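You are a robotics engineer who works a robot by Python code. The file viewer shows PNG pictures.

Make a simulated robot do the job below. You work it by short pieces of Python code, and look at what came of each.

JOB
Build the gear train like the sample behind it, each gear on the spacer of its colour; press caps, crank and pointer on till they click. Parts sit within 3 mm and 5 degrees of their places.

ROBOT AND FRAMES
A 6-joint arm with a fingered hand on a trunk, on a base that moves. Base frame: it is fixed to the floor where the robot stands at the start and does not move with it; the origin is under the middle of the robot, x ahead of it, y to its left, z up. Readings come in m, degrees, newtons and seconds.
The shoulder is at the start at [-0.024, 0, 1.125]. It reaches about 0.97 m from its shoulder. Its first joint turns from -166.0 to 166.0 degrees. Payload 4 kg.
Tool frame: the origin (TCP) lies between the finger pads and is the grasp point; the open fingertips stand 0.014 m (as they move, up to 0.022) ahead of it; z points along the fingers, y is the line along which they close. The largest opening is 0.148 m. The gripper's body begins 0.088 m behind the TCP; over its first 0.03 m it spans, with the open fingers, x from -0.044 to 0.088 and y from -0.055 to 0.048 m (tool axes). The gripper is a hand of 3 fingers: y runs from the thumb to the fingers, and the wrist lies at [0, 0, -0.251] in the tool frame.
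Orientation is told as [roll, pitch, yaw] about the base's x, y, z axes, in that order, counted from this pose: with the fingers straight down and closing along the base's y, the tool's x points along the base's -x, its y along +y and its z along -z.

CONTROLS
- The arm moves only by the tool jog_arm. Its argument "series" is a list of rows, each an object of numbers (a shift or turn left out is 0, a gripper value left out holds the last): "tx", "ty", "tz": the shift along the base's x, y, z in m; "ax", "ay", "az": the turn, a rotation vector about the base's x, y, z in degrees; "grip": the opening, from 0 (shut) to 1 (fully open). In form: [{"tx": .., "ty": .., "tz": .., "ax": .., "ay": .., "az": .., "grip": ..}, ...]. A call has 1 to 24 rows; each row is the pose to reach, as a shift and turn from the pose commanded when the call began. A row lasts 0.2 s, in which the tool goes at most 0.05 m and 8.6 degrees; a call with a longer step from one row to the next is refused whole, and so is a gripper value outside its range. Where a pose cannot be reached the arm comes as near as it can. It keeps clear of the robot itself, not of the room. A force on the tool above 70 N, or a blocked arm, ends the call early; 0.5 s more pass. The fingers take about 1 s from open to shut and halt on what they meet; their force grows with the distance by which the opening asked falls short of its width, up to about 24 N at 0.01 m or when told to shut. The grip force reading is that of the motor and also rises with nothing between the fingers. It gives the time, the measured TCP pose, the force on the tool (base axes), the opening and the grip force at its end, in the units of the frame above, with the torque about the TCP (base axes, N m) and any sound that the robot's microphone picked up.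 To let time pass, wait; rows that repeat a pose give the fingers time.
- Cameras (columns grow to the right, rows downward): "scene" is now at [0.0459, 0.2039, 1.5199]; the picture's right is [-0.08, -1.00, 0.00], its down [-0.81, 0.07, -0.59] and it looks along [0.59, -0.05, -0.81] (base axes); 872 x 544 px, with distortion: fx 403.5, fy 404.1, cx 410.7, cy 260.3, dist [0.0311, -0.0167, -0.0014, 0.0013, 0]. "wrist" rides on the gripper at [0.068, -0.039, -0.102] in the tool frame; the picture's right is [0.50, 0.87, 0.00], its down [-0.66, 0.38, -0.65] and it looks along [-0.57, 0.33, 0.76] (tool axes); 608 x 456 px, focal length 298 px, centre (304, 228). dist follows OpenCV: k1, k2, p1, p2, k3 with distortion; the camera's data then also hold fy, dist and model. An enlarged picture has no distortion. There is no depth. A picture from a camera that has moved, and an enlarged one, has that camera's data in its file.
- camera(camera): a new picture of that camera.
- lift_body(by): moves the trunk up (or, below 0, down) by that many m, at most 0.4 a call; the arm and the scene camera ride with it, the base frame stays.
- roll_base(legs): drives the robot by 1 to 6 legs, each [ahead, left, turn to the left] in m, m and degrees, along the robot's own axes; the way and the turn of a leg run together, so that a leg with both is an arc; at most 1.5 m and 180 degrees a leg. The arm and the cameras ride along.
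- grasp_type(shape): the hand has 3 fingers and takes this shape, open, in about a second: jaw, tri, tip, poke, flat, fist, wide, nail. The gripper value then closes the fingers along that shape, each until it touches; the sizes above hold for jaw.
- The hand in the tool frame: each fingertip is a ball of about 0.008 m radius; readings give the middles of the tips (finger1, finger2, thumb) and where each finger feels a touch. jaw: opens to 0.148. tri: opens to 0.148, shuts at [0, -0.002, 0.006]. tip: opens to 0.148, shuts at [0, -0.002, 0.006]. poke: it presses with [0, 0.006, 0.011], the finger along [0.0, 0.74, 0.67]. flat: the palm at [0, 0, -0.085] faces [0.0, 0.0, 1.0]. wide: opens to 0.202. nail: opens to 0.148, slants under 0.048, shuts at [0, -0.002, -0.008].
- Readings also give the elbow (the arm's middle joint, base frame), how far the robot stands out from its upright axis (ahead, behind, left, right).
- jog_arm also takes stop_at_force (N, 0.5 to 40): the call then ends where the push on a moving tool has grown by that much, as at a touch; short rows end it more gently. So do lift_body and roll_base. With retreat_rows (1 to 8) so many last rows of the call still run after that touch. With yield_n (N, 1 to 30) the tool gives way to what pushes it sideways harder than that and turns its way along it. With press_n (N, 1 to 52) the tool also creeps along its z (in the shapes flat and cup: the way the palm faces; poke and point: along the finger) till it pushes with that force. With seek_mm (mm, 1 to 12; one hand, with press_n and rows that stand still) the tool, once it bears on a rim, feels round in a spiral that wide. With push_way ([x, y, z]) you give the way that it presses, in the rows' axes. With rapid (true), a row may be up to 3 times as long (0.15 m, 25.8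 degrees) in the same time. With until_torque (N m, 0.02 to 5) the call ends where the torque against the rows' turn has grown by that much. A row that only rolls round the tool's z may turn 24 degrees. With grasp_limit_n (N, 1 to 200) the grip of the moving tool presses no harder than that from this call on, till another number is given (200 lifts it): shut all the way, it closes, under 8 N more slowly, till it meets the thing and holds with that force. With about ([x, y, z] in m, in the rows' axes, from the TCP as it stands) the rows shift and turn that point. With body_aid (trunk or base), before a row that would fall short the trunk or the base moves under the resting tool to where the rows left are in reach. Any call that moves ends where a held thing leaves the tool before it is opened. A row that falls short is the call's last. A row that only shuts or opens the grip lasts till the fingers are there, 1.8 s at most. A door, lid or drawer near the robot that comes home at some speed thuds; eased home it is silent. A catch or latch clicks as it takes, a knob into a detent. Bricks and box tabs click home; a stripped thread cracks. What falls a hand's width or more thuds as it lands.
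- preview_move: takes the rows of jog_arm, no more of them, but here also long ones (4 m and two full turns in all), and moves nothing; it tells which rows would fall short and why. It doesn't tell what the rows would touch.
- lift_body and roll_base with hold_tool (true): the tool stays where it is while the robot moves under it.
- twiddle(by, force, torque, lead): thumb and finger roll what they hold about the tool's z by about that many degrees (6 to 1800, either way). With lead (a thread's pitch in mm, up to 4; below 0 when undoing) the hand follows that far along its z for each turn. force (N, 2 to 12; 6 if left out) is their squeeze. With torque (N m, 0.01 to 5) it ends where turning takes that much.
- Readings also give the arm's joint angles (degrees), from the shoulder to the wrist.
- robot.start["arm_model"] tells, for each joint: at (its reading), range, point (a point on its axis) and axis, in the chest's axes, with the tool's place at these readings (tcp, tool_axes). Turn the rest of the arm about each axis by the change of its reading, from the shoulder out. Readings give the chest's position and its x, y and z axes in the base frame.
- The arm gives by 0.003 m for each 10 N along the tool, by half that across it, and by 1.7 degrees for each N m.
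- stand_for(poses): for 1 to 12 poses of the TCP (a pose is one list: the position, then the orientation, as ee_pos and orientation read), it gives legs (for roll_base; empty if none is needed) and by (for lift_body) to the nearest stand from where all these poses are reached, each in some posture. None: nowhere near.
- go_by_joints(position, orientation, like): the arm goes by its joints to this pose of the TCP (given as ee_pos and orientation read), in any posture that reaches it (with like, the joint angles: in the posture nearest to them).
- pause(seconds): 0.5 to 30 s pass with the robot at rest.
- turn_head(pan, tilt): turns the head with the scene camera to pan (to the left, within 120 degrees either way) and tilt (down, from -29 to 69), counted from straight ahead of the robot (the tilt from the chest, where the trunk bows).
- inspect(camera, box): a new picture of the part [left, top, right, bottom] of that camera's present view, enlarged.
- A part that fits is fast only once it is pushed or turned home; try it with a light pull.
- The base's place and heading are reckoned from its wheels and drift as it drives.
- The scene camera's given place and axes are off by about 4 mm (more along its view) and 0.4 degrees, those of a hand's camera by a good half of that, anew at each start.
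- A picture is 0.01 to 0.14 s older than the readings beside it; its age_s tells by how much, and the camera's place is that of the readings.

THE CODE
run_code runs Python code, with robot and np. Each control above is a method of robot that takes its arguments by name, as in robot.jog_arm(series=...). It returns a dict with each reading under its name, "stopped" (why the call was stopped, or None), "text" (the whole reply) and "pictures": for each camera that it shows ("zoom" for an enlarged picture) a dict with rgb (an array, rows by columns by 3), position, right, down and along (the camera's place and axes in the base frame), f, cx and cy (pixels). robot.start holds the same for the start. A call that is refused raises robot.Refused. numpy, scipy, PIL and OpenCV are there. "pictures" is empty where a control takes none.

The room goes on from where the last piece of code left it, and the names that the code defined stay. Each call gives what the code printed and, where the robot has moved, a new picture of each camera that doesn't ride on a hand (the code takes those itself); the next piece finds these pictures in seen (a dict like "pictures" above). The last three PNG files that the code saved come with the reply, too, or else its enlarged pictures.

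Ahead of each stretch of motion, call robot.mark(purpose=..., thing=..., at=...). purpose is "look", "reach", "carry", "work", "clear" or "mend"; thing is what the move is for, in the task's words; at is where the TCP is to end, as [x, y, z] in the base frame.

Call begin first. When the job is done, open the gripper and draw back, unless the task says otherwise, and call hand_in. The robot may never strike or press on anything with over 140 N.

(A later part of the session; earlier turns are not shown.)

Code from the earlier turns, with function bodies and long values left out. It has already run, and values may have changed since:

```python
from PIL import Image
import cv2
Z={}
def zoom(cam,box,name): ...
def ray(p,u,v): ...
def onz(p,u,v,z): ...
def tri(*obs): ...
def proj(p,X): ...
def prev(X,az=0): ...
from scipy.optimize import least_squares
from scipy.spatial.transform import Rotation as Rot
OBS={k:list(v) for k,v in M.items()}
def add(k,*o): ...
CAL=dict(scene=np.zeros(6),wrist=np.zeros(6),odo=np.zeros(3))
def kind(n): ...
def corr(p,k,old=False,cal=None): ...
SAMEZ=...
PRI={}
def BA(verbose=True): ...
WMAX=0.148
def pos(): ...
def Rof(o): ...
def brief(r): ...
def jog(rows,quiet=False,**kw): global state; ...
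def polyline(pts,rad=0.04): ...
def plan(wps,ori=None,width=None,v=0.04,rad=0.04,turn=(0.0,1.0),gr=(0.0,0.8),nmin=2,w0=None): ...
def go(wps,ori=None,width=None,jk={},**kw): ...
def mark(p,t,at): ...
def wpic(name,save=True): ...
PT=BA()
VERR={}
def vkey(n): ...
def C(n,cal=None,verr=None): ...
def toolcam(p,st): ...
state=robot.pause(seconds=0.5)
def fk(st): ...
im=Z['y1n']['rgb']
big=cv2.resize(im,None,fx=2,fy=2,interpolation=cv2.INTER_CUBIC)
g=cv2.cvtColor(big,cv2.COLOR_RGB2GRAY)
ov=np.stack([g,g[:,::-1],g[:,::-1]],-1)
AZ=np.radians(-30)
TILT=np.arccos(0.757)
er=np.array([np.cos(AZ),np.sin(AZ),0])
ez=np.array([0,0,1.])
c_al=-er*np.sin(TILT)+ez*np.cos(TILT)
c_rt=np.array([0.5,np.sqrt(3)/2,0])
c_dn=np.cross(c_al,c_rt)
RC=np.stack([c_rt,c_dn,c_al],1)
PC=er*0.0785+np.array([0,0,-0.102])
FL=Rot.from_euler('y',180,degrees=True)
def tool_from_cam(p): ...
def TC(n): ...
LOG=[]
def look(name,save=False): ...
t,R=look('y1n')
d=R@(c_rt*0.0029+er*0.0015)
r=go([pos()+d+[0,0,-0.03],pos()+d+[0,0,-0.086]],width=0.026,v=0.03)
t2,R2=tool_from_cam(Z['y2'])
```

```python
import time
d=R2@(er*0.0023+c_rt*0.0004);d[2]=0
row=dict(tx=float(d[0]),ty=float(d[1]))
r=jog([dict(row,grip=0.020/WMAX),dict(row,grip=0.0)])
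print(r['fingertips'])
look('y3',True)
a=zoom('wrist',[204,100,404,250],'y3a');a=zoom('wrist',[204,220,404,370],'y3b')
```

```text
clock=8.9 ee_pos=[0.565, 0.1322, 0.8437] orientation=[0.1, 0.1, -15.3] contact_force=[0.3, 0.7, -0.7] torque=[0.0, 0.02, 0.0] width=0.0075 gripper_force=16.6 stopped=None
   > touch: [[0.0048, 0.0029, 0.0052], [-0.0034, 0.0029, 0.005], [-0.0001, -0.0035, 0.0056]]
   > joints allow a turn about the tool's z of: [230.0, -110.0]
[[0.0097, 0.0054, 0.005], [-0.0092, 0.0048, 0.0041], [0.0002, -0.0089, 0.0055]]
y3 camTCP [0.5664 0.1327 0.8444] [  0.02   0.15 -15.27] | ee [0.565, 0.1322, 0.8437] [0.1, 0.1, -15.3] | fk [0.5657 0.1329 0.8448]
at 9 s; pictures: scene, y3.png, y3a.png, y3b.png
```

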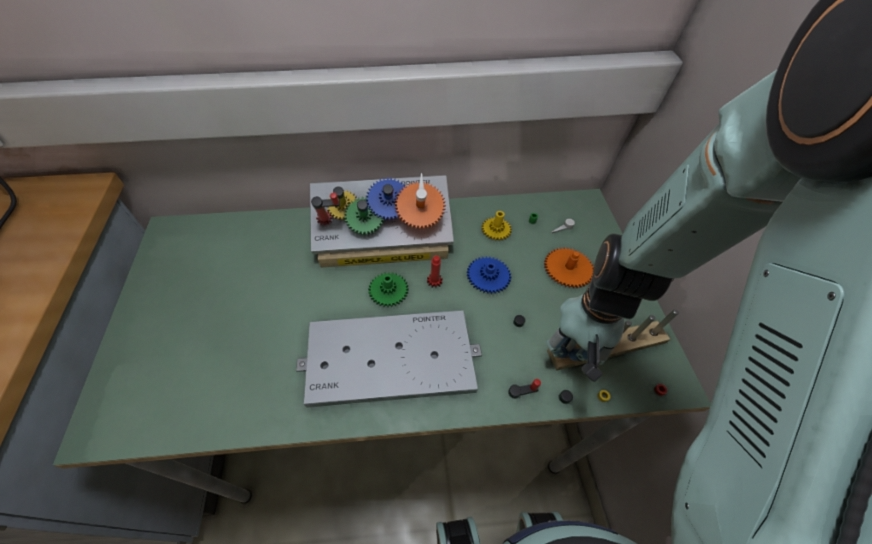

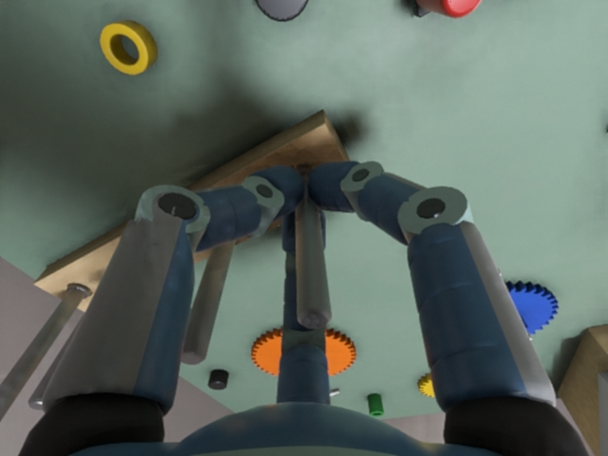

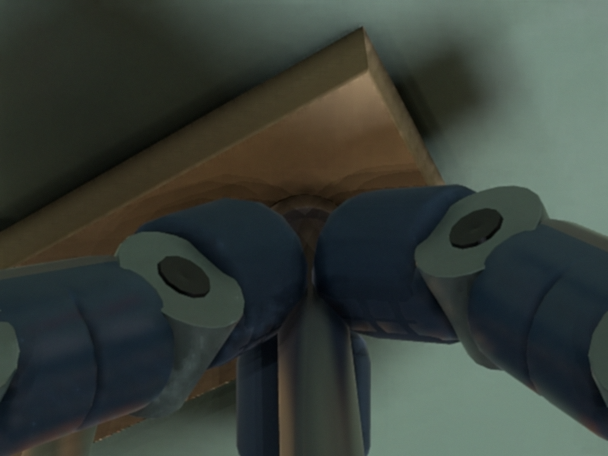

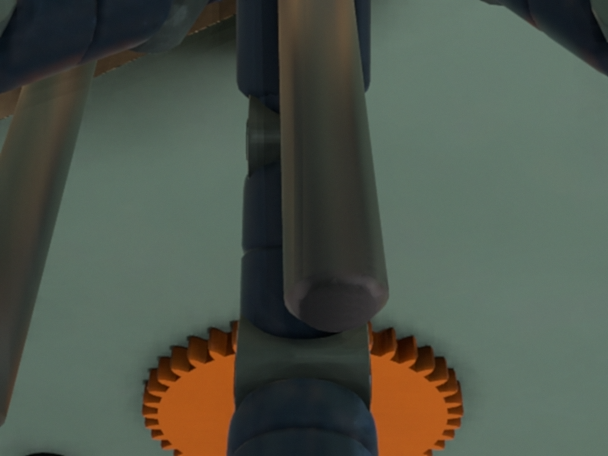

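```python
def ori_for(axis_tool,yaw):
    """orientation with this yaw at which axis_tool (pointing down the part) is vertical"""
    a=np.array(axis_tool,float);a/=np.linalg.norm(a);v=np.cross(a,[0,0,1.]);s=np.linalg.norm(v)
    Q=Rot.from_rotvec(v/s*np.arcsin(s)) if s>1e-9 else Rot.identity()
    return (Rot.from_euler('z',yaw,degrees=True)*FL*Q*FL.inv()).as_euler('xyz',degrees=True)
ax=ez-c_rt*np.tan(np.radians(2.1))-er*np.tan(np.radians(0.5))
o=ori_for(ax,-15);print(o)
T=np.array([PT['h1'][0]-0.002,PT['h1'][1]-0.003,0.885])
mark('carry','shaft 1 to the crank hole',[T[0],T[1],0.845])
p=pos()
rows=[dict(tz=0.004),dict(tz=0.011),dict(tz=0.021)]
state_b=state;state=dict(state,ee_pos=list(p+[0,0,0.021]))
rest=plan([p+[0,0,0.05],T+[0,0,0.01],T],o,rad=0.025,turn=(0.1,0.9));state=state_b
for q in rest: q['tz']+=0.021
rows+=rest;print(len(rows),robot.preview_move(series=rows)['text'][:60])
r=jog(rows);print(r['fingertips'])
look('y4',True)
a=zoom('wrist',[224,80,384,200],'y4a');a=zoom('wrist',[204,200,404,350],'y4b')
```

```text
[  1.5691   1.4826 -14.9797]
17 every row is in reach
fingertips at the last pose, as now be
clock=12.7 ee_pos=[0.3232, 0.5003, 0.8865] orientation=[1.3, 1.4, -14.9] contact_force=[-0.1, 0.2, 0.2] torque=[-0.02, -0.01, -0.01] width=0.0078 gripper_force=24.2 stopped=None
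   > touch: [[0.0055, 0.0027, 0.0044], [-0.0049, 0.0036, 0.0044], [0.0, -0.0023, 0.0035]]
   > joints allow a turn about the tool's z of: [160.0, -180.0]
[[0.0097, 0.0054, 0.005], [-0.0092, 0.0048, 0.0041], [0.0001, -0.0083, 0.0044]]
y4 camTCP [0.3225 0.5    0.8854] [  1.33   1.39 -14.87] | ee [0.3232, 0.5003, 0.8865] [1.3, 1.4, -14.9] | fk [0.3223 0.5004 0.8859]
at 13 s; pictures: scene, y4.png, y4a.png, y4b.png
```

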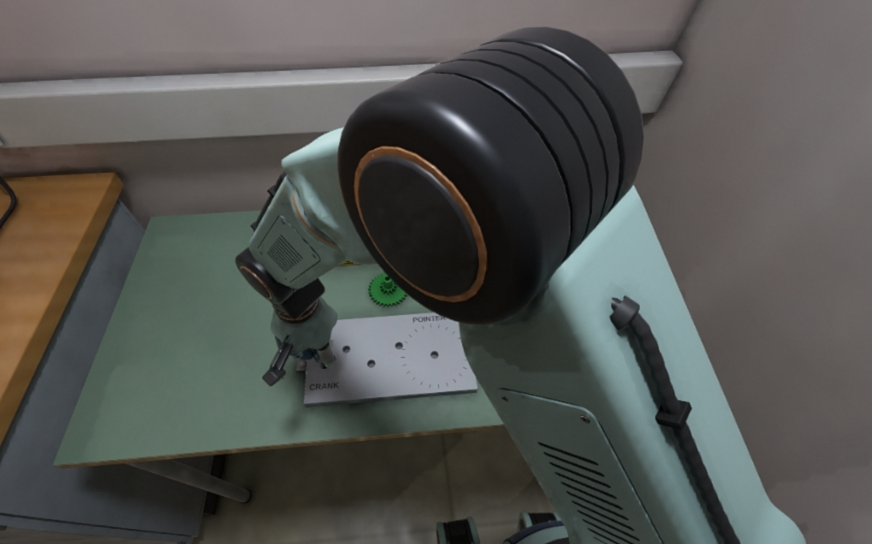

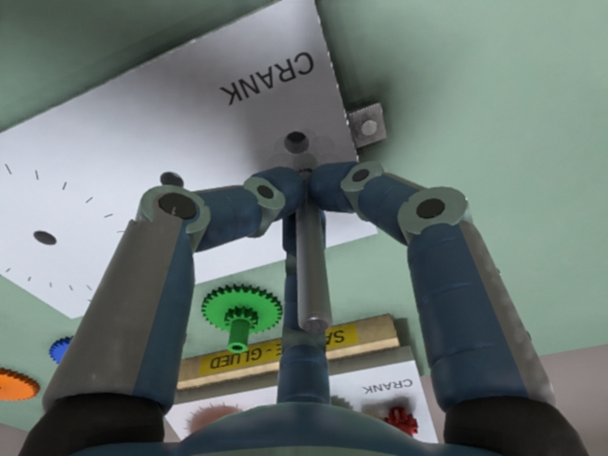

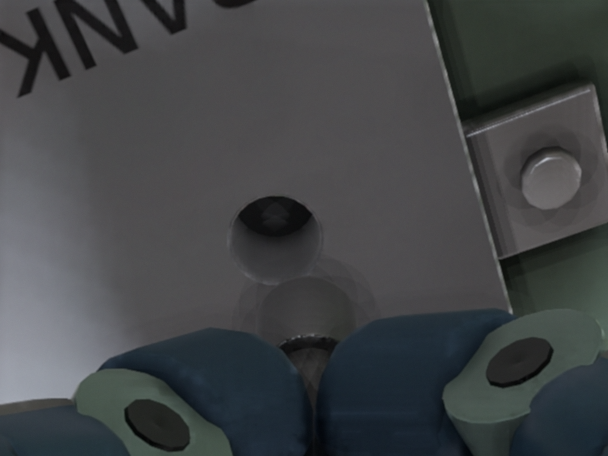

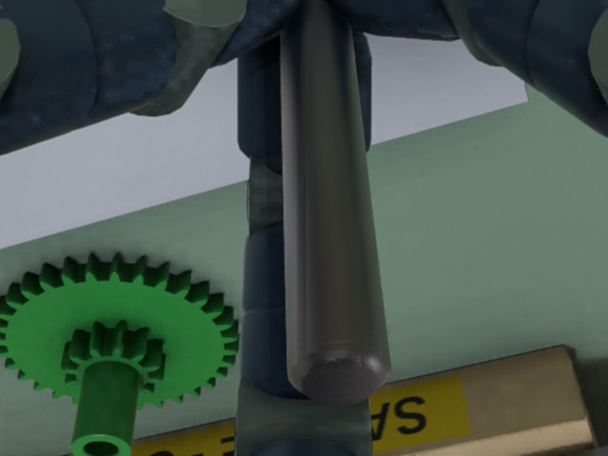

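```python
def enh(name,lo=1,hi=99,box=None,scale=1.5,out=None,gamma=1.0,marks=None):
    im=Z[name]['rgb'].astype(np.float32)
    im=cv2.GaussianBlur(im,(0,0),0.8)
    sub=im if box is None else im[box[1]:box[3],box[0]:box[2]]
    a,b=np.percentile(sub,lo),np.percentile(sub,hi)
    im=(np.clip((im-a)/(b-a),0,1)**gamma*255).astype(np.uint8)
    if scale!=1: im=cv2.resize(im,None,fx=scale,fy=scale,interpolation=cv2.INTER_CUBIC)
    im=np.ascontiguousarray(im)
    for pts,col in (marks or []):
        for u,v in np.atleast_2d(pts):
            cv2.circle(im,(int(round(((u+0.5)*scale-0.5)*16)),int(round(((v+0.5)*scale-0.5)*16))),14,col,-1,cv2.LINE_AA,4)
    Image.fromarray(im).save((out or name+'_e')+'.png')
def zq(cam,box,name):
    Z[name]=robot.inspect(camera=cam,box=[float(b) for b in box])['pictures']['zoom'];return Z[name]
zq('wrist',[254,115,355,191],'y4c');enh('y4c',box=[150,50,450,330],scale=1)
zq('scene',[260,310,405,400],'t4a');enh('t4a',scale=1)
zq('wrist',[20,130,220,280],'y4d');enh('y4d',scale=1)
```

```text
at 13 s; pictures: y4c_e.png, t4a_e.png, y4d_e.png
```

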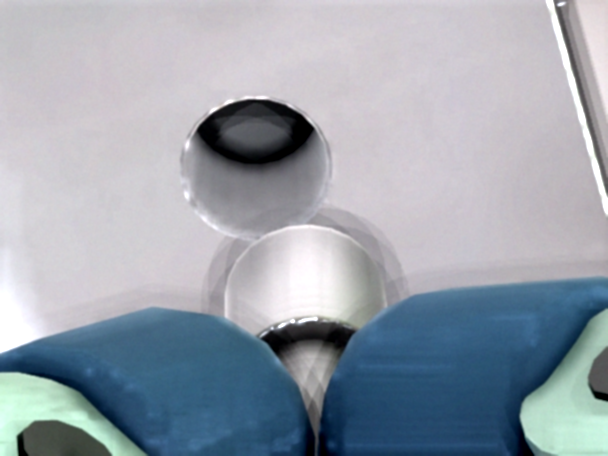

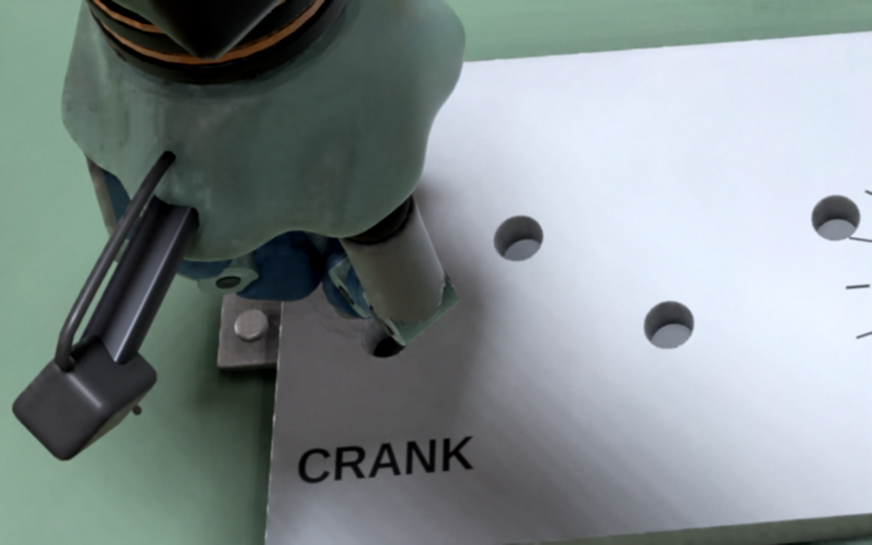

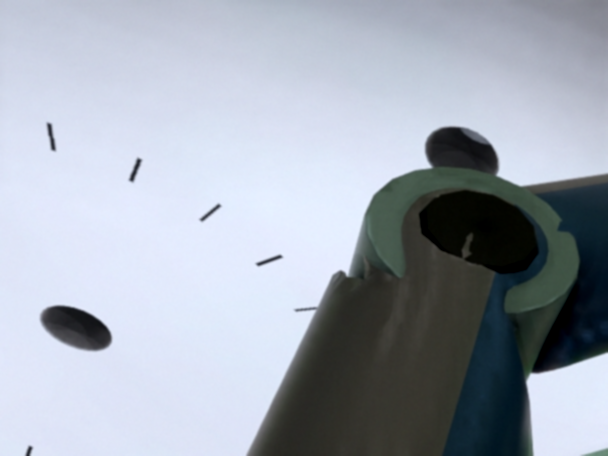

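```python
add('h1',('y4c',256,167.5));add('h5',('y4d',76,327.5));add('pc3',('y4b',528,100));add('g_grn',('y4b',98,447))
add('h2',('t4a',519,238));add('h3',('t4a',669,325));add('h4',('t4a',836,217.5))
add('screwL',('y4a',552,181),('t4a',251,324),('tA',58,335),('sF',142,359))
add('sh1',('y2b',307,297));add('rackc',('y2a',372,53));add('sp_yel',('y2c',271,207));add('sp_grn',('y2d',546,350));add('capC',('y2d',140,276));add('ptrtip',('y2d',451,289));add('sh2',('y2d',75,201))
add('rh1',('y2a',306.5,226))
FIXW=set()
def BA(verbose=True,show=None):
    keys=list(OBS);X0=np.array([PT[k] if k in PT else (tri(*[(C(n),u,v) for n,u,v in OBS[k]])[0] if len(OBS[k])>1 else PRI[k][0]) for k in keys])
    names=sorted({o[0] for k in keys for o in OBS[k]});vk=sorted({vkey(n) for n in names});nv=len(vk);off=15+6*nv
    vs=np.array([[.0012]*3+[.0015]*3 if v[0]=='wrist' else [.0008]*3+[.0008]*3 for v in vk])
    byn={n:[(i,u,v) for i,k in enumerate(keys) for m,u,v in OBS[k] if m==n] for n in names}
    byn={n:(np.array([a[0] for a in l]),np.array([a[1:] for a in l],float)) for n,l in byn.items()}
    def f(x):
        cal=dict(scene=x[:6],wrist=x[6:12],odo=x[12:15]);ve=dict(zip(vk,x[15:off].reshape(-1,6)));X=x[off:].reshape(-1,3);res=[]
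        for n,(idx,uv) in byn.items():
            c=C(n,cal,ve);d=np.linalg.norm(X[idx]-c['position'],axis=1);sig=np.hypot(0.8,c['f']*0.00012/d)
            res.append(((np.atleast_2d(proj(c,X[idx]))-uv)/sig[:,None]).ravel())
        for k in PRI: res.append((X[keys.index(k)]-PRI[k][0])/PRI[k][1])
        for g in SAMEZ:
            zz=np.array([X[keys.index(k),2] for k in g if k in keys]);res.append((zz-zz.mean())/0.0001)
        res+=[x[:6]/np.array([.003,.003,.005,.005,.005,.005]),x[6:12]/np.array([.001,.001,.002,.002,.002,.002]),x[12:15]/np.array([.01,.01,.02]),(x[15:off].reshape(-1,6)/vs).ravel()]
        return np.concatenate(res)
    s=least_squares(f,np.r_[CAL['scene'],CAL['wrist'],CAL['odo'],np.concatenate([VERR.get(v,np.zeros(6)) for v in vk]),X0.ravel()],loss='soft_l1',x_scale=0.001,max_nfev=40)
    x=s.x;CAL.update(scene=x[:6],wrist=x[6:12],odo=x[12:15]);VERR.update(zip(vk,x[15:off].reshape(-1,6)))
    PT.update({k:X for k,X in zip(keys,x[off:].reshape(-1,3))})
    sd=np.sqrt(np.diag(np.linalg.inv(s.jac.T@s.jac)))
    print('rms',np.sqrt(np.mean(s.fun**2)),CAL,sd[:15])
    for v in vk: print([n for n in names if vkey(n)==v][:2],VERR[v])
    if verbose:
        for i,k in enumerate(keys):
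            if show is None or k in show: print(k,PT[k],sd[off+3*i:off+3+3*i],[round(float(np.linalg.norm(proj(C(n),PT[k])-[u,v])),1) for n,u,v in OBS[k]])
t0=time.time();BA();print(time.time()-t0)
```

```text
rms 0.6113546870172188 {'scene': array([-0.001 , -0.0041,  0.0027,  0.0023, -0.0033,  0.0031]), 'wrist': array([ 0.0001,  0.0001,  0.0009, -0.0035,  0.0003, -0.0027]), 'odo': array([-0.0062, -0.0036,  0.0129])} [0.0015 0.0016 0.0025 0.0015 0.0017 0.0021 0.0009 0.001  0.0018 0.0015 0.0015 0.0021 0.0013 0.0014 0.0011]
['sA', 'sB'] [-0.     -0.     -0.0003  0.0002 -0.0001  0.0001]
['t1a'] [ 0.0004 -0.0004  0.0002  0.0002  0.0001 -0.    ]
['t4a'] [-0.0002  0.0001  0.     -0.0001 -0.0001  0.0001]
['tA', 'tB'] [-0.0002  0.0001  0.0002 -0.0003  0.0001 -0.0001]
['y4a', 'y4b'] [ 0.0004  0.0009 -0.     -0.0009 -0.0001 -0.0019]
['wA', 'wB'] [-0.0002  0.0004 -0.0001  0.0011  0.      0.0002]
['y1a', 'y1b'] [-0.0007  0.0007  0.0006 -0.     -0.0006  0.0002]
['y2a', 'y2b'] [-0.0005 -0.0012 -0.0003 -0.0007  0.0048 -0.0024]
['xA', 'xB'] [ 0.0028 -0.0009  0.0003 -0.0005 -0.0007  0.0018]
sp_red [ 0.5937 -0.0323  0.81  ] [0.0016 0.0013 0.0019] [0.5, 0.5, 0.8, 0.2]
sp_yel [0.532  0.0493 0.81  ] [0.0015 0.0012 0.0019] [0.6, 0.1, 0.5, 0.7, 0.4]
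capA [0.4964 0.1054 0.8136] [0.0014 0.0012 0.0019] [1.0, 0.2, 0.5, 0.3]
knob [0.4831 0.1588 0.8341] [0.0014 0.0012 0.002 ] [1.7, 0.9, 1.2, 0.6]
crank [0.4598 0.1847 0.8131] [0.0014 0.0011 0.0019] [0.3, 0.3, 0.4, 0.1]
sh1 [0.5666 0.1321 0.8976] [0.0014 0.0011 0.0018] [0.8, 0.5, 1.2, 0.4, 0.9, 0.7, 0.1]
sh2 [0.5981 0.1003 0.8976] [0.0014 0.0012 0.0018] [0.1, 0.7, 1.1, 0.2, 0.5, 0.5, 0.8]
sh4 [0.6614 0.0361 0.8976] [0.0015 0.0013 0.0018] [0.2, 1.2, 0.4, 0.0]
sh5 [0.6927 0.0043 0.8976] [0.0016 0.0013 0.0018] [0.2, 0.4, 2.4, 0.3, 0.6]
tcorner [ 0.6099 -0.1144  0.8008] [0.0019 0.0015 0.0022] [0.2, 0.2]
pc1 [0.5519 0.332  0.8196] [0.0014 0.0012 0.0019] [0.9, 0.7, 0.4, 1.4, 0.8]
pc2 [0.4258 0.2423 0.8197] [0.0014 0.0012 0.0019] [2.1, 0.4, 0.6, 1.0]
h5 [0.4423 0.3366 0.8196] [0.0014 0.0012 0.0019] [0.4, 0.1, 0.4, 0.2, 0.3]
g_yel [0.7929 0.3636 0.8549] [0.0018 0.0015 0.0021] [0.5, 0.5, 1.3, 0.3]
sp_grn [0.8605 0.3011 0.8201] [0.0019 0.0015 0.0021] [0.3, 0.0, 0.9, 0.1, 0.4, 0.6]
g_blu [0.6674 0.3267 0.8339] [0.0015 0.0013 0.002 ] [0.4, 0.1, 0.2, 0.4]
g_red [0.5944 0.4185 0.8833] [0.0015 0.0013 0.002 ] [1.6, 0.0, 0.6, 1.1]
capB [0.5933 0.2291 0.8136] [0.0015 0.0012 0.0019] [0.3, 0.4, 0.1]
sp_org [0.7865 0.0421 0.8401] [0.0018 0.0014 0.002 ] [0.3, 0.6, 0.9, 0.5, 0.6]
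rackc [0.5371 0.1338 0.8176] [0.0014 0.0012 0.002 ] [0.7, 0.9, 0.9, 0.8, 0.3, 0.3]
screw [0.496  0.2769 0.8068] [0.0014 0.0012 0.002 ] [0.4, 0.4, 1.1, 0.8, 0.6]
h1 [0.3239 0.4983 0.8196] [0.0016 0.0014 0.0019] [0.8, 0.3, 0.5]
h2 [0.369  0.4823 0.8196] [0.0016 0.0014 0.0019] [0.3, 0.5, 0.3]
h3 [0.3694 0.427  0.8196] [0.0015 0.0013 0.0019] [0.4, 0.2, 0.2]
h4 [0.4243 0.4019 0.8196] [0.0015 0.0013 0.0019] [0.2, 0.3, 0.3, 0.2]
pc3 [0.3784 0.5758 0.8196] [0.0016 0.0016 0.0019] [0.8, 0.3, 1.0]
sh3 [0.6296 0.0683 0.8976] [0.0015 0.0012 0.0018] [0.4, 1.2, 0.2, 2.5]
sp_blu [0.7216 0.0612 0.8304] [0.0017 0.0013 0.0021] [0.4, 0.9, 0.3, 0.3]
capC [0.8429 0.1083 0.8136] [0.0019 0.0014 0.0019] [0.8, 1.1, 0.4, 0.9, 0.8]
ptr [0.8892 0.2244 0.8127] [0.0021 0.0015 0.0023] [0.4, 0.1, 0.3]
ptrtip [0.8493 0.2508 0.8024] [0.0019 0.0015 0.0021] [1.0, 0.6, 0.3, 0.8, 0.6]
g_org [0.7713 0.186  0.8513] [0.0018 0.0013 0.0021] [0.7, 0.5, 0.4]
g_grn [0.527  0.4914 0.8443] [0.0015 0.0014 0.0021] [0.8, 0.9, 0.2, 2.4]
S_crank [0.541  0.6531 0.9671] [0.0017 0.0018 0.0021] [0.5, 0.9]
S_cap2 [0.5896 0.6399 0.9594] [0.0017 0.0018 0.0021] [0.1, 0.2]
S_cap3 [0.5917 0.5855 0.9483] [0.0017 0.0017 0.0021] [0.5, 1.0]
S_cap4 [0.644  0.5581 0.9599] [0.0017 0.0016 0.0021] [0.2, 0.3]
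S_ptr [0.6584 0.4906 0.9686] [0.0016 0.0015 0.002 ] [0.2, 0.3]
S_pc [0.4991 0.6612 0.8531] [0.0017 0.0019 0.0023] [0.1, 0.1]
S_knob [0.5547 0.6192 0.9869] [0.0017 0.0017 0.0021] [0.5, 1.0]
rh1 [0.5659 0.132  0.8186] [0.0015 0.0012 0.002 ] [0.8, 1.1, 0.8, 1.5, 0.6]
screwL [0.3083 0.5413 0.8068] [0.0018 0.0017 0.0028] [0.3, 0.3, 0.7, 0.5]
6.86636209487915
at 13 s; pictures: none, as the robot has not moved
```

```python
from scipy.ndimage import map_coordinates,gaussian_filter
_SM={}
def smooth(n):
    if n not in _SM or _SM[n][0] is not Z[n]['rgb']:
        im=np.log(Z[n]['rgb'].astype(np.float32)+25);_SM[n]=(Z[n]['rgb'],[gaussian_filter(im[...,c],1.0) for c in range(3)])
    return _SM[n][1]
def basis(a,campos,X):
    a=a/np.linalg.norm(a);e1=campos-X;e1=e1-a*(e1@a);D=np.linalg.norm(e1);e1/=D;return a,e1,np.cross(a,e1),D
def circ(cam,X,a,r,angs):
    """angle 0 = toward camera"""
    a,e1,e2,D=basis(a,cam['position'],X);t=np.radians(np.asarray(angs,float))[:,None]
    P=X+r*(np.cos(t)*e1+np.sin(t)*e2);Tn=-np.sin(t)*e1+np.cos(t)*e2;return P,Tn
def side(cam,X,a,r,hs,sg):
    a,e1,e2,D=basis(a,cam['position'],X);c=r/D;s=np.sqrt(1-c*c)
    P=X+r*(c*e1+sg*s*e2)+np.asarray(hs,float)[:,None]*a;return P,np.tile(a,(len(P),1))
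def pn(cam,P,Tn):
    uv=np.atleast_2d(proj(cam,P));t=np.atleast_2d(proj(cam,P+Tn*1e-5))-uv;t/=np.linalg.norm(t,axis=1)[:,None];return uv,np.stack([-t[:,1],t[:,0]],1)
def findedge(n,uv,nr,w):
    ch=smooth(n);s=np.arange(-w,w+0.01,0.5);Q=uv[:,None]+nr[:,None]*s[None,:,None];tn=np.stack([nr[:,1],-nr[:,0]],1)
    prof=np.stack([np.mean([map_coordinates(c,[Q[...,1]+k*tn[:,1:2],Q[...,0]+k*tn[:,0:1]],order=1,mode='nearest') for k in(-1.5,0,1.5)],0) for c in ch],-1)
    g=np.linalg.norm(np.gradient(prof,axis=1),axis=2);gw=g*np.exp(-0.5*(s/(w*0.9))**2)
    i=np.clip(gw.argmax(1),1,len(s)-2);k=np.arange(len(uv));a,b,c=g[k,i-1],g[k,i],g[k,i+1]
    o=np.clip(0.5*(a-c)/np.minimum(a-2*b+c,-1e-9),-1,1)
    E=uv+nr*(s[i]+0.5*o)[:,None];H,W=ch[0].shape
    ok=(uv[:,0]>2)&(uv[:,0]<W-3)&(uv[:,1]>2)&(uv[:,1]<H-3)&(b>0.002)
    return E,ok
def edgefit(model,x0,prior=None,ws=(8,4,2.5),show=(),scale=1.0,quiet=False,ebox=None):
    """model(x)-> list of (picname,cam,P,T); x in mm/deg"""
    x=np.array(x0,float)
    for w in ws:
        ms=[]
        for n,cam,P,Tn in model(x):
            uv,nr=pn(cam,P,Tn);E,ok=findedge(n,uv,nr,w);ms.append((E,ok,nr))
        def f(x):
            res=[]
            for (n,cam,P,Tn),(E,ok,nr) in zip(model(x),ms):
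                res.append((np.sum((np.atleast_2d(proj(cam,P))-E)*nr,1)*ok)/0.7)
            if prior: res.append(np.atleast_1d(prior(x)))
            return np.concatenate(res)
        s=least_squares(f,x,loss='cauchy',diff_step=None,x_scale=1.0);x=s.x
    sd=np.sqrt(np.diag(np.linalg.pinv(s.jac.T@s.jac)))
    if not quiet: print('fit',np.round(x,2),'sd',np.round(sd,2),'med res',round(float(np.median(np.abs(s.fun))*0.7),2),'inl',round(float(np.mean(np.abs(s.fun)<2)),2))
    for nme in show:
        mk=[]
        for (n,cam,P,Tn),(E,ok,nr) in zip(model(x),ms):
            if n==nme: mk+=[(proj(cam,P),(255,0,255))]
        enh(nme,scale=scale,marks=mk,box=ebox,gamma=0.8)
    return x
def axis(tx,ty): 
    a=np.array([np.tan(np.radians(tx)),np.tan(np.radians(ty)),1.]);return a/np.linalg.norm(a)
cb,cc=C('y4b'),C('y4c')
tq,Rq=tool_from_cam(cc);print(tq)
def m_shaft(x):
    F=x[:3]/1000;a=axis(x[3],x[4]);r1,r2,L,Lf,ch=x[5:10]/1000
    out=[('y4b',cb,*side(cb,F,a,r1,np.linspace(0.036,0.075,25),s)) for s in(1,-1)]
    out+=[('y4b',cb,*circ(cb,F+a*(L-ch),a,r1,np.r_[100:130:6,236:262:6])),('y4b',cb,*circ(cb,F+a*L,a,r1-ch,np.r_[160:201:8]))]
    out+=[('y4c',cc,*circ(cc,F-a*Lf,a,r2,np.r_[-80:81:8])),('y4c',cc,*circ(cc,F,a,r2,np.r_[-28:29:6]))]
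    return out
F0=(tq+Rq@np.array([0,0,0.027]))*1000
x0=np.r_[F0,0,0,5,7,78,15,1]
def pts_init(x):
    F=x[:3]/1000;a=axis(x[3],x[4])
    return np.r_[proj(cb,F+a*0.078)-[338,381],proj(cc,circ(cc,F,a,0.007,[0])[0])-[307,317],proj(cc,circ(cc,F-a*x[5]/1000,a,0.007,[0])[0])-[306,225],
      (proj(cb,side(cb,F,a,0.005,[0.075],1)[0])[0]-proj(cb,side(cb,F,a,0.005,[0.075],-1)[0])[0])**2/200-103**2/200]
s=least_squares(pts_init,np.r_[F0,0,0,15]);print(s.x,s.fun)
x0=np.r_[s.x[:5],5,7,78,s.x[5],1]
xs=edgefit(m_shaft,x0,prior=lambda x:[(x[5]-5)/0.01,(x[7]-78)/1.0,(x[9]-1)/0.3],ws=(6,4,2.5),show=['y4b','y4c'])
print('foot bottom',xs[:3]/1000-axis(xs[3],xs[4])*xs[8]/1000,'hole',PT['h1'])
F=xs[:3]/1000;a=axis(xs[3],xs[4]);Ft=Rq.T@(F-tq);at=Rq.T@a;print('tool: collar',Ft,'at tips',Ft+at*(0.005-Ft[2])/at[2],at)
def m_hole(x): return [('y4c',cc,*circ(cc,np.r_[x[:2]/1000,PT['h1'][2]],ez,x[2]/1000,np.r_[0:360:10]))]
edgefit(m_hole,np.r_[PT['h1'][:2]*1000,7.6],ws=(5,3))
```

```text
[0.3241 0.5009 0.8858]
[322.1646 502.1836 863.3147   0.3133  -0.0494  15.5555] [-0.4214  0.0258  2.4139 -0.1478 -2.2004  0.1347 -0.    ]
fit [321.37 501.56 865.04   1.18   0.62   5.     6.7   76.65  15.68   1.54] sd [1.05 0.35 1.61 1.02 0.35 0.01 0.15 1.68 0.79 0.14] med res 0.24 inl 0.98
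foot bottom [0.321  0.5014 0.8494] hole [0.3239 0.4983 0.8196]
tool: collar [ 0.0024 -0.0005  0.0208] at tips [0.0024 0.0001 0.005 ] [ 0.0018  0.0387 -0.9993]
fit [324.12 498.44   7.36] sd [0.04 0.04 0.02] med res 0.77 inl 0.64
at 13 s; pictures: y4b_e.png, y4c_e.png
```

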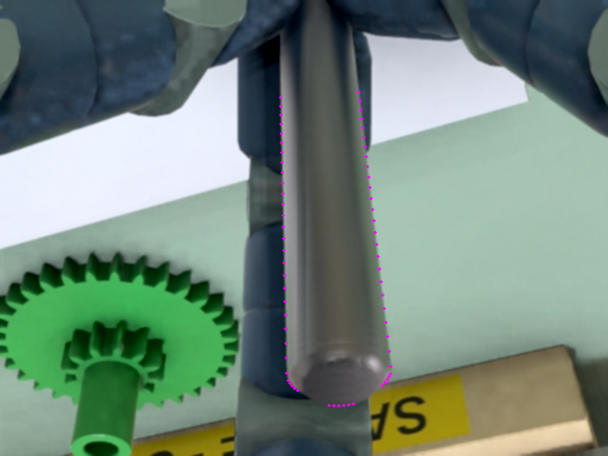

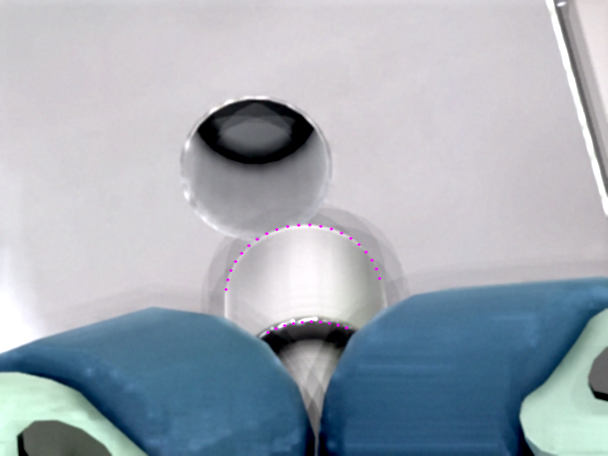

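```python
def gripc(st):
    p=np.array(st['fingertips']);A=2*(p[1:,:2]-p[0,:2]);b=(p[1:,:2]**2).sum(1)-(p[0,:2]**2).sum();c=np.linalg.solve(A,b)
    return np.r_[c,p[:,2].mean()],np.linalg.norm(p[0,:2]-c)
gc,gr_=gripc(state);print(gc,gr_)
t2c,_=tool_from_cam(C('y2a'));print('y2 tool',t2c,'collar',PT['rh1'],PT['sh1'])
def pr(x):
    F=x[:3]/1000;a=axis(x[3],x[4]);Ft=Rq.T@(F-tq);at=Rq.T@a;g=Ft+at*(gc[2]-Ft[2])/at[2]
    return np.r_[(g[:2]-gc[:2])/0.0005,(Ft[2]-0.0258)/0.001,(x[7]-79)/1.0,(x[9]-1.3)/0.4]
xs=edgefit(m_shaft,xs,prior=pr,ws=(3,2.5))
print(pr(xs))
foot=xs[:3]/1000-axis(xs[3],xs[4])*xs[8]/1000
print('foot bottom',foot,'hole',PT['h1'])
def m_hole(x): return [('y4c',cc,*circ(cc,np.r_[x[:2]/1000,PT['h1'][2]],ez,x[2]/1000,np.r_[0:360:10]))]
edgefit(m_hole,np.r_[PT['h1'][:2]*1000,7.6],ws=(3,2),show=['y4c'],ebox=[150,50,450,330])
```

```text
[0.0004 0.0017 0.0045] 0.010036792782078623
y2 tool [0.5691 0.1325 0.8439] collar [0.5659 0.132  0.8186] [0.5666 0.1321 0.8976]
fit [323.82 502.39 860.69   1.87   0.85   5.22   6.91  78.89  15.85   1.61] sd [0.52 0.17 0.88 0.82 0.28 0.07 0.08 0.74 0.47 0.14] med res 0.25 inl 0.98
[-0.7963 -0.0205 -0.6735 -0.1097  0.7696]
foot bottom [0.3233 0.5022 0.8449] hole [0.3239 0.4983 0.8196]
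fit [324.08 498.23   7.63] sd [0.03 0.03 0.02] med res 0.62 inl 0.83
at 13 s; pictures: y4c_e.png
```

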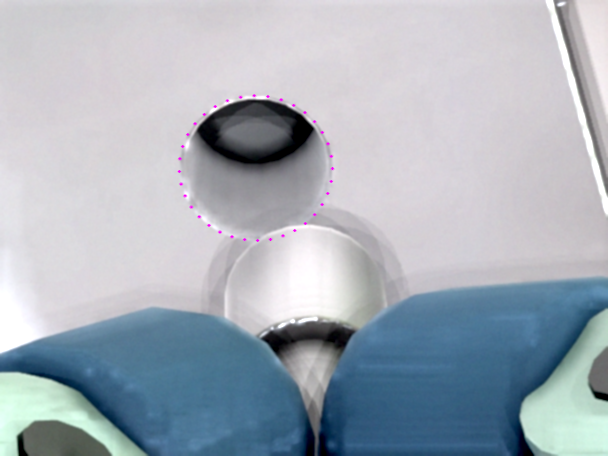

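```python
def rel_rows(d,rv=(0,0,0),n=None,v=0.012,lead=0.7,grip=None):
    """shift d (m) and turn rv (deg); sideways part and turn are done by the fraction lead of the way"""
    d=np.array(d,float);rv=np.array(rv,float);n=n or max(2,int(np.ceil(np.linalg.norm(d)/v))+1);rows=[]
    for i in range(1,n+1):
        u=1-(1-i/n)**1.5;a=min(1,u/lead)
        q=dict(tx=d[0]*a,ty=d[1]*a,tz=d[2]*u,ax=rv[0]*a,ay=rv[1]*a,az=rv[2]*a)
        if grip is not None: q['grip']=grip
        rows.append({k:round(float(x),5) for k,x in q.items()})
    return rows
def align(tcp,point,a,target):
    """turn that sets axis a upright and TCP shift that brings the held point to target"""
    v=np.cross(a,ez);s=np.linalg.norm(v);rv=v/s*np.arcsin(s) if s>1e-9 else np.zeros(3)
    d=target-Rot.from_rotvec(rv).apply(point-tcp)-tcp
    return d,np.degrees(rv)
d,rv=align(tq,foot,axis(1.7,0.8),np.array([0.3241,0.49825,0.8196+0.003]));print(d,rv)
r=jog(rel_rows(d,rv),stop_at_force=None) if False else jog(rel_rows(d,rv))
look('y5',True)
zq('wrist',[254,115,355,191],'y5c');enh('y5c',box=[150,100,450,330],scale=1)
zq('wrist',[204,200,404,350],'y5b')
zq('scene',[260,310,405,400],'t5a');enh('t5a',scale=1)
```

```text
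[-0.0004 -0.0045 -0.0223] [ 0.7998 -1.6999  0.    ]
clock=13.8 ee_pos=[0.3223, 0.4956, 0.8642] orientation=[2.7, 0.3, -14.9] contact_force=[-0.3, 0.6, -0.6] torque=[0.01, -0.03, 0.02] width=0.0078 gripper_force=23.3 stopped=None
   > touch: [[0.0049, 0.0028, 0.0046], [-0.0053, 0.0024, 0.0045], [-0.0003, -0.003, 0.0042]]
   > joints allow a turn about the tool's z of: [160.0, -180.0]
y5 camTCP [0.3227 0.496  0.8638] [  2.71   0.18 -14.91] | ee [0.3223, 0.4956, 0.8642] [2.7, 0.3, -14.9] | fk [0.3225 0.4958 0.8642]
at 14 s; pictures: scene, y5.png, y5c_e.png, t5a_e.png
```

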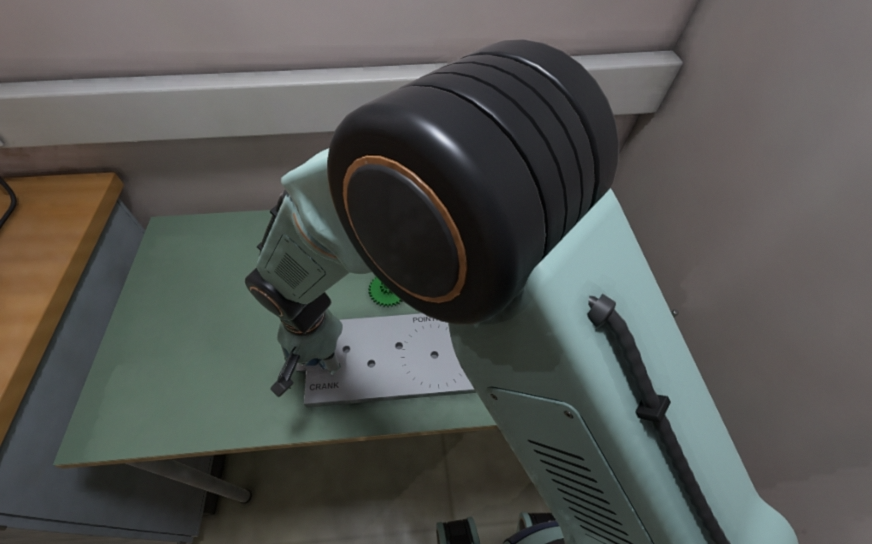

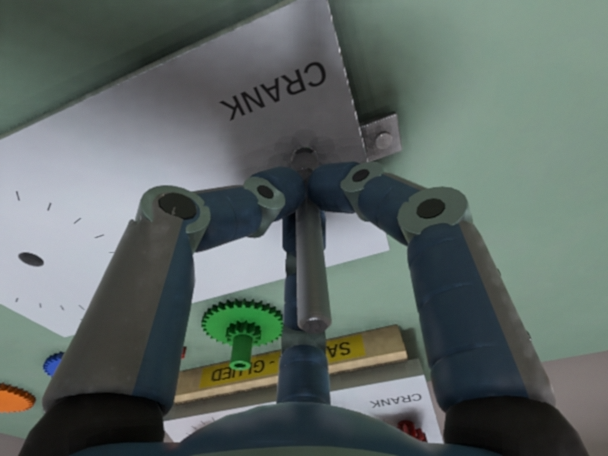

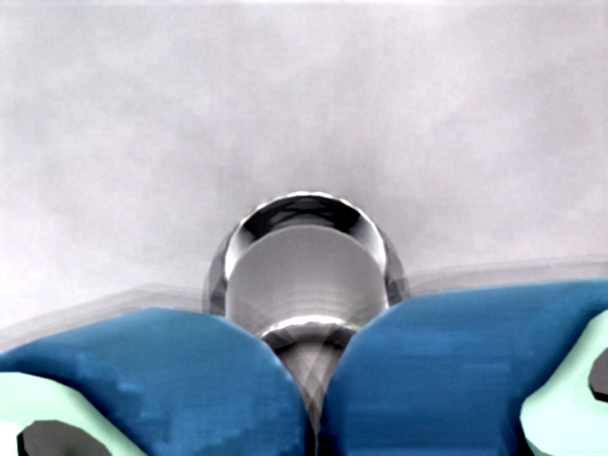

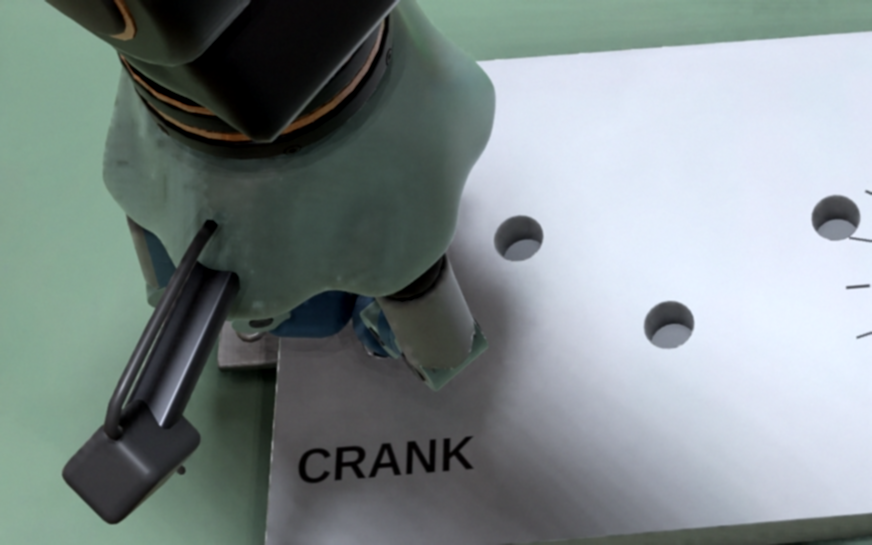

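```python
t5,R5=tool_from_cam(Z['y5']);d=R5@er*0.0004
mark('work','shaft 1 into the crank hole',t5+[0,0,-0.02])
rows=[dict(tx=float(d[0]),ty=float(d[1]),tz=-z) for z in (0.002,0.005,0.009,0.013,0.017,0.020,0.023,0.026)]
r=jog(rows,stop_at_force=6)
look('y6',False)
zq('wrist',[254,115,355,191],'y6c');enh('y6c',box=[150,100,450,330],scale=1);print(r['fingertips'])
```

```text
clock=15.1 ee_pos=[0.3232, 0.4956, 0.859] orientation=[2.8, 0.3, -14.9] contact_force=[0.7, 0.3, 0.7] torque=[0.0, -0.01, -0.02] width=0.0082 gripper_force=24.3 stopped=stopped in row 4: the force on the tool changed by as much as was asked; the commanded pose now lies on the row's line, as far along as the tool got
   > touch: [[0.0043, 0.0041, 0.0041], [-0.0048, 0.003, 0.0051], [0.0003, -0.0029, 0.0041]]
   > joints allow a turn about the tool's z of: [160.0, -180.0]
   > stopped in row 4: the force on the tool changed by as much as was asked; the commanded pose now lies on the row's line, as far along as the tool got
y6 camTCP [0.322  0.4963 0.8582] [  2.76   0.15 -14.96] | ee [0.3232, 0.4956, 0.859] [2.8, 0.3, -14.9] | fk [0.322  0.4963 0.8587]
[[0.0094, 0.0053, 0.0038], [-0.0092, 0.0048, 0.0041], [0.0001, -0.0083, 0.0044]]
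at 15 s; pictures: scene, y6c_e.png
```

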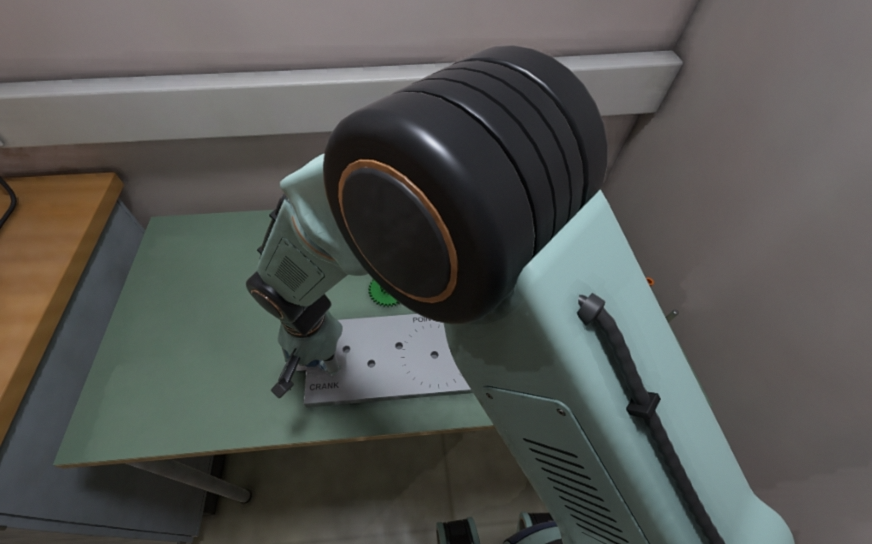

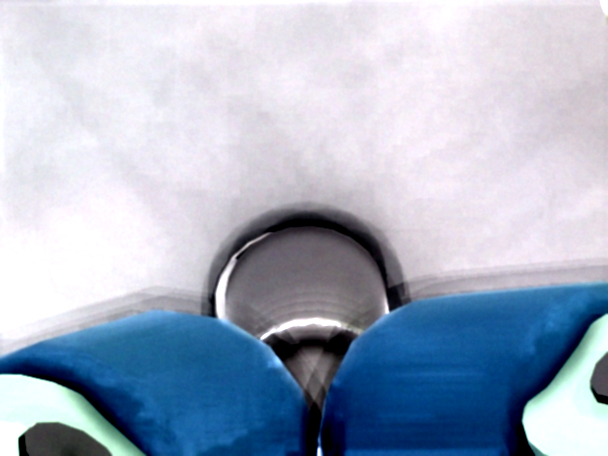

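```python
d=R5@(-er*0.0007-c_rt*0.0004)
rows=[dict(tx=float(d[0]),ty=float(d[1]),tz=-z) for z in (-0.0003,0.001,0.004,0.008,0.012,0.015,0.018,0.021)]
r=jog(rows,stop_at_force=6)
look('y7',False)
zq('wrist',[254,115,355,191],'y7c');enh('y7c',box=[150,100,450,330],scale=1);print(r['fingertips'])
```

```text
clock=16.4 ee_pos=[0.3222, 0.4956, 0.8596] orientation=[2.7, 0.3, -14.9] contact_force=[0.5, -0.2, 1.7] torque=[-0.03, 0.0, -0.01] width=0.0082 gripper_force=24.1 stopped=stopped in row 4: the force on the tool changed by as much as was asked; the commanded pose now lies on the row's line, as far along as the tool got
   > touch: [[0.0051, 0.0034, 0.0046], [-0.0038, 0.0046, 0.005], [-0.0002, -0.0032, 0.0038]]
   > joints allow a turn about the tool's z of: [160.0, -180.0]
   > stopped in row 4: the force on the tool changed by as much as was asked; the commanded pose now lies on the row's line, as far along as the tool got
y7 camTCP [0.3227 0.495  0.859 ] [  2.73   0.17 -14.93] | ee [0.3222, 0.4956, 0.8596] [2.7, 0.3, -14.9] | fk [0.3225 0.4956 0.8591]
[[0.0094, 0.0053, 0.0038], [-0.0092, 0.0048, 0.0041], [0.0001, -0.0083, 0.0044]]
at 16 s; pictures: scene, y7c_e.png
```

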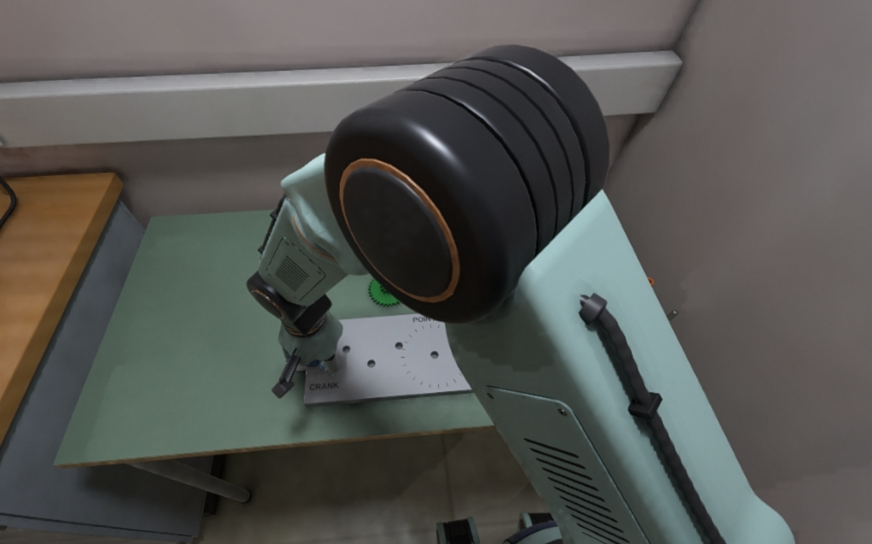

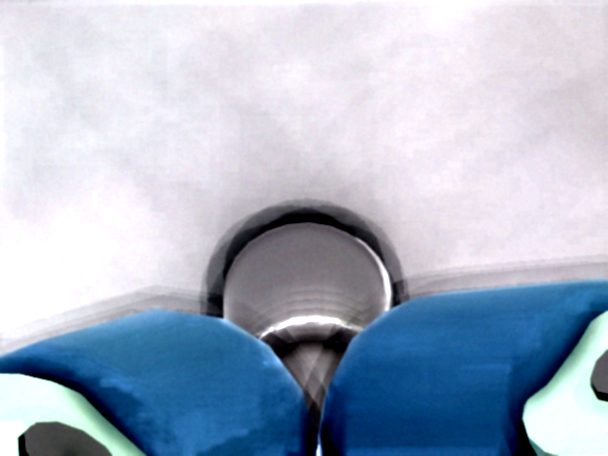

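```python
def gray(n):
    g=cv2.cvtColor(Z[n]['rgb'],cv2.COLOR_RGB2GRAY).astype(np.float32);g=np.log(g+15);return gaussian_filter(g,0.8)-gaussian_filter(g,5)
def pert(cam,x):
    q=dict(cam);Q=Rot.from_rotvec(np.radians(x[3:6]))
    q.update(position=cam['position']+np.array(x[:3])/1000,right=Q.apply(cam['right']),down=Q.apply(cam['down']),along=Q.apply(cam['along']));return q
def register(nref,cref,patches,n,c0,rad=9):
    """patches: list of (u,v,z) in ref picture; returns camera of picture n"""
    g0,g1=gray(nref),gray(n);Xs=[];vals=[]
    for u,v,z in patches:
        for du in range(-rad,rad+1):
            for dv in range(-rad,rad+1):
                Xs.append(onz(cref,u+du,v+dv,z));vals.append(g0[int(v+dv),int(u+du)])
    Xs=np.array(Xs);vals=np.array(vals);x=np.zeros(6)
    for sg in (2.0,0):
        G1=gaussian_filter(g1,sg) if sg else g1;uv0=proj(cref,Xs);V=map_coordinates(gaussian_filter(g0,sg) if sg else g0,[uv0[:,1],uv0[:,0]],order=1)
        def f(x):
            uv=proj(pert(c0,x),Xs);return np.r_[(map_coordinates(G1,[uv[:,1],uv[:,0]],order=1,mode='nearest')-V)/0.03,x[3:]/0.1,x[:3]/2]
        s=least_squares(f,x,loss='soft_l1',diff_step=None);x=s.x
    return pert(c0,x),x
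c5=C('y5');zp=0.8196
pat=[(232,108,zp),(255,100,zp),(278,88,zp),(300,80,zp),(318,72,zp),(384,140,0.8068),(31,259,zp),(50,207,zp),(18,196,zp),(82,221,zp),(385,247,zp),(40,302,zp),(65,330,zp)]
t5c,R5c=tool_from_cam(c5)
for n in ('y6','y7'):
    c,x=register('y5',c5,pat,n,C(n));t,R=tool_from_cam(c)
    ft=t+R@np.array([0,0,0.04]);f5=t5c+R5c@np.array([0,0,0.04]);dd=R5c.T@(ft-f5)*1000
    print(n,np.round(x,2),'foot shift radial,lat,down',dd@er,dd@c_rt,dd[2],'base',(ft-f5)*1000)
    CC=c;zz=dict(Z[n+'c']);zz.update({k:c[k] for k in('position','right','down','along')})
    z5=dict(Z['y5c']);z5.update({k:c5[k] for k in('position','right','down','along')})
    A=onz(z5,306,194,zp);print('  hole near edge would be at',proj(zz,A))
enh('y5c',box=[150,100,450,330],scale=2,out='a5');enh('y6c',box=[200,180,420,330],scale=2,out='a6');enh('y7c',box=[200,180,420,330],scale=2,out='a7')
ims=[Image.open(f'a{i}.png').crop((380,340,850,720)) for i in(5,6,7)];W=Image.new('RGB',(470*3,380));[W.paste(m,(470*i,0)) for i,m in enumerate(ims)];W.save('cmp.png')
import os;[os.remove(f'a{i}.png') for i in(5,6,7)]
```

```text
y6 [ 0.03  0.   -0.08  0.17 -0.04  0.06] foot shift radial,lat,down 0.484913362831399 0.7082892217102297 5.499894083400129 base [-0.5829  0.8088 -5.4765]
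  hole near edge would be at [297.8775 228.4619]
y7 [-0.4   0.37 -0.2   0.16  0.03  0.05] foot shift radial,lat,down 0.5898823764025343 -0.21986543496294453 4.910756021521354 base [-0.448  -0.1405 -4.9286]
  hole near edge would be at [308.7813 226.2765]
at 16 s; pictures: cmp.png
```

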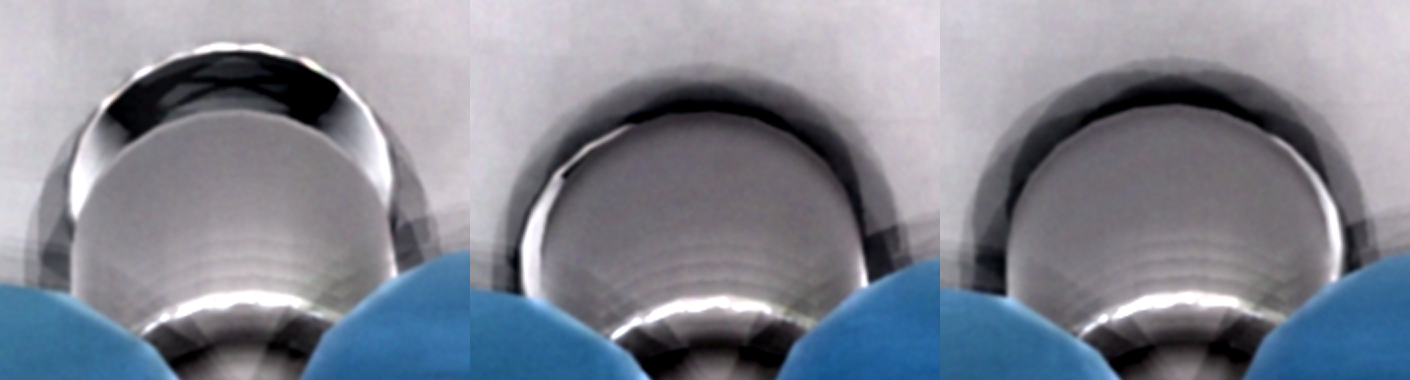

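```python
r=jog([{}]*3,press_n=10,seek_mm=2,push_way=[0,0,-1])
look('y8',True)
zq('wrist',[254,115,355,191],'y8c');enh('y8c',box=[150,100,450,330],scale=1);print(r['fingertips'])
```

```text
clock=21.4 ee_pos=[0.3245, 0.4967, 0.8408] orientation=[1.9, -0.6, -14.9] contact_force=[-0.4, -0.2, 1.8] torque=[0.0, 0.03, -0.04] width=0.0083 gripper_force=24.0 stopped=stopped in row 3: it sank and bears again, or is held from two sides; the commanded pose is now the measured one
   > mean force: [0.34, -0.44, 3.55]
   > touch: [[0.0041, 0.0043, 0.0038], [-0.0049, 0.0022, 0.0046], [0.0, -0.0032, 0.0043]]
   > joints allow a turn about the tool's z of: [160.0, -180.0]
   > the tool went since the first touch: [0.001, 0.0014, -0.0168]
   > stopped in row 3: it sank and bears again, or is held from two sides; the commanded pose is now the measured one
y8 camTCP [0.3234 0.4955 0.8426] [  1.95  -0.6  -14.89] | ee [0.3245, 0.4967, 0.8408] [1.9, -0.6, -14.9] | fk [0.3238 0.4968 0.8417]
[[0.0094, 0.0053, 0.0038], [-0.0092, 0.0048, 0.0041], [0.0001, -0.0083, 0.0044]]
at 21 s; pictures: scene, y8.png, y8c_e.png
```

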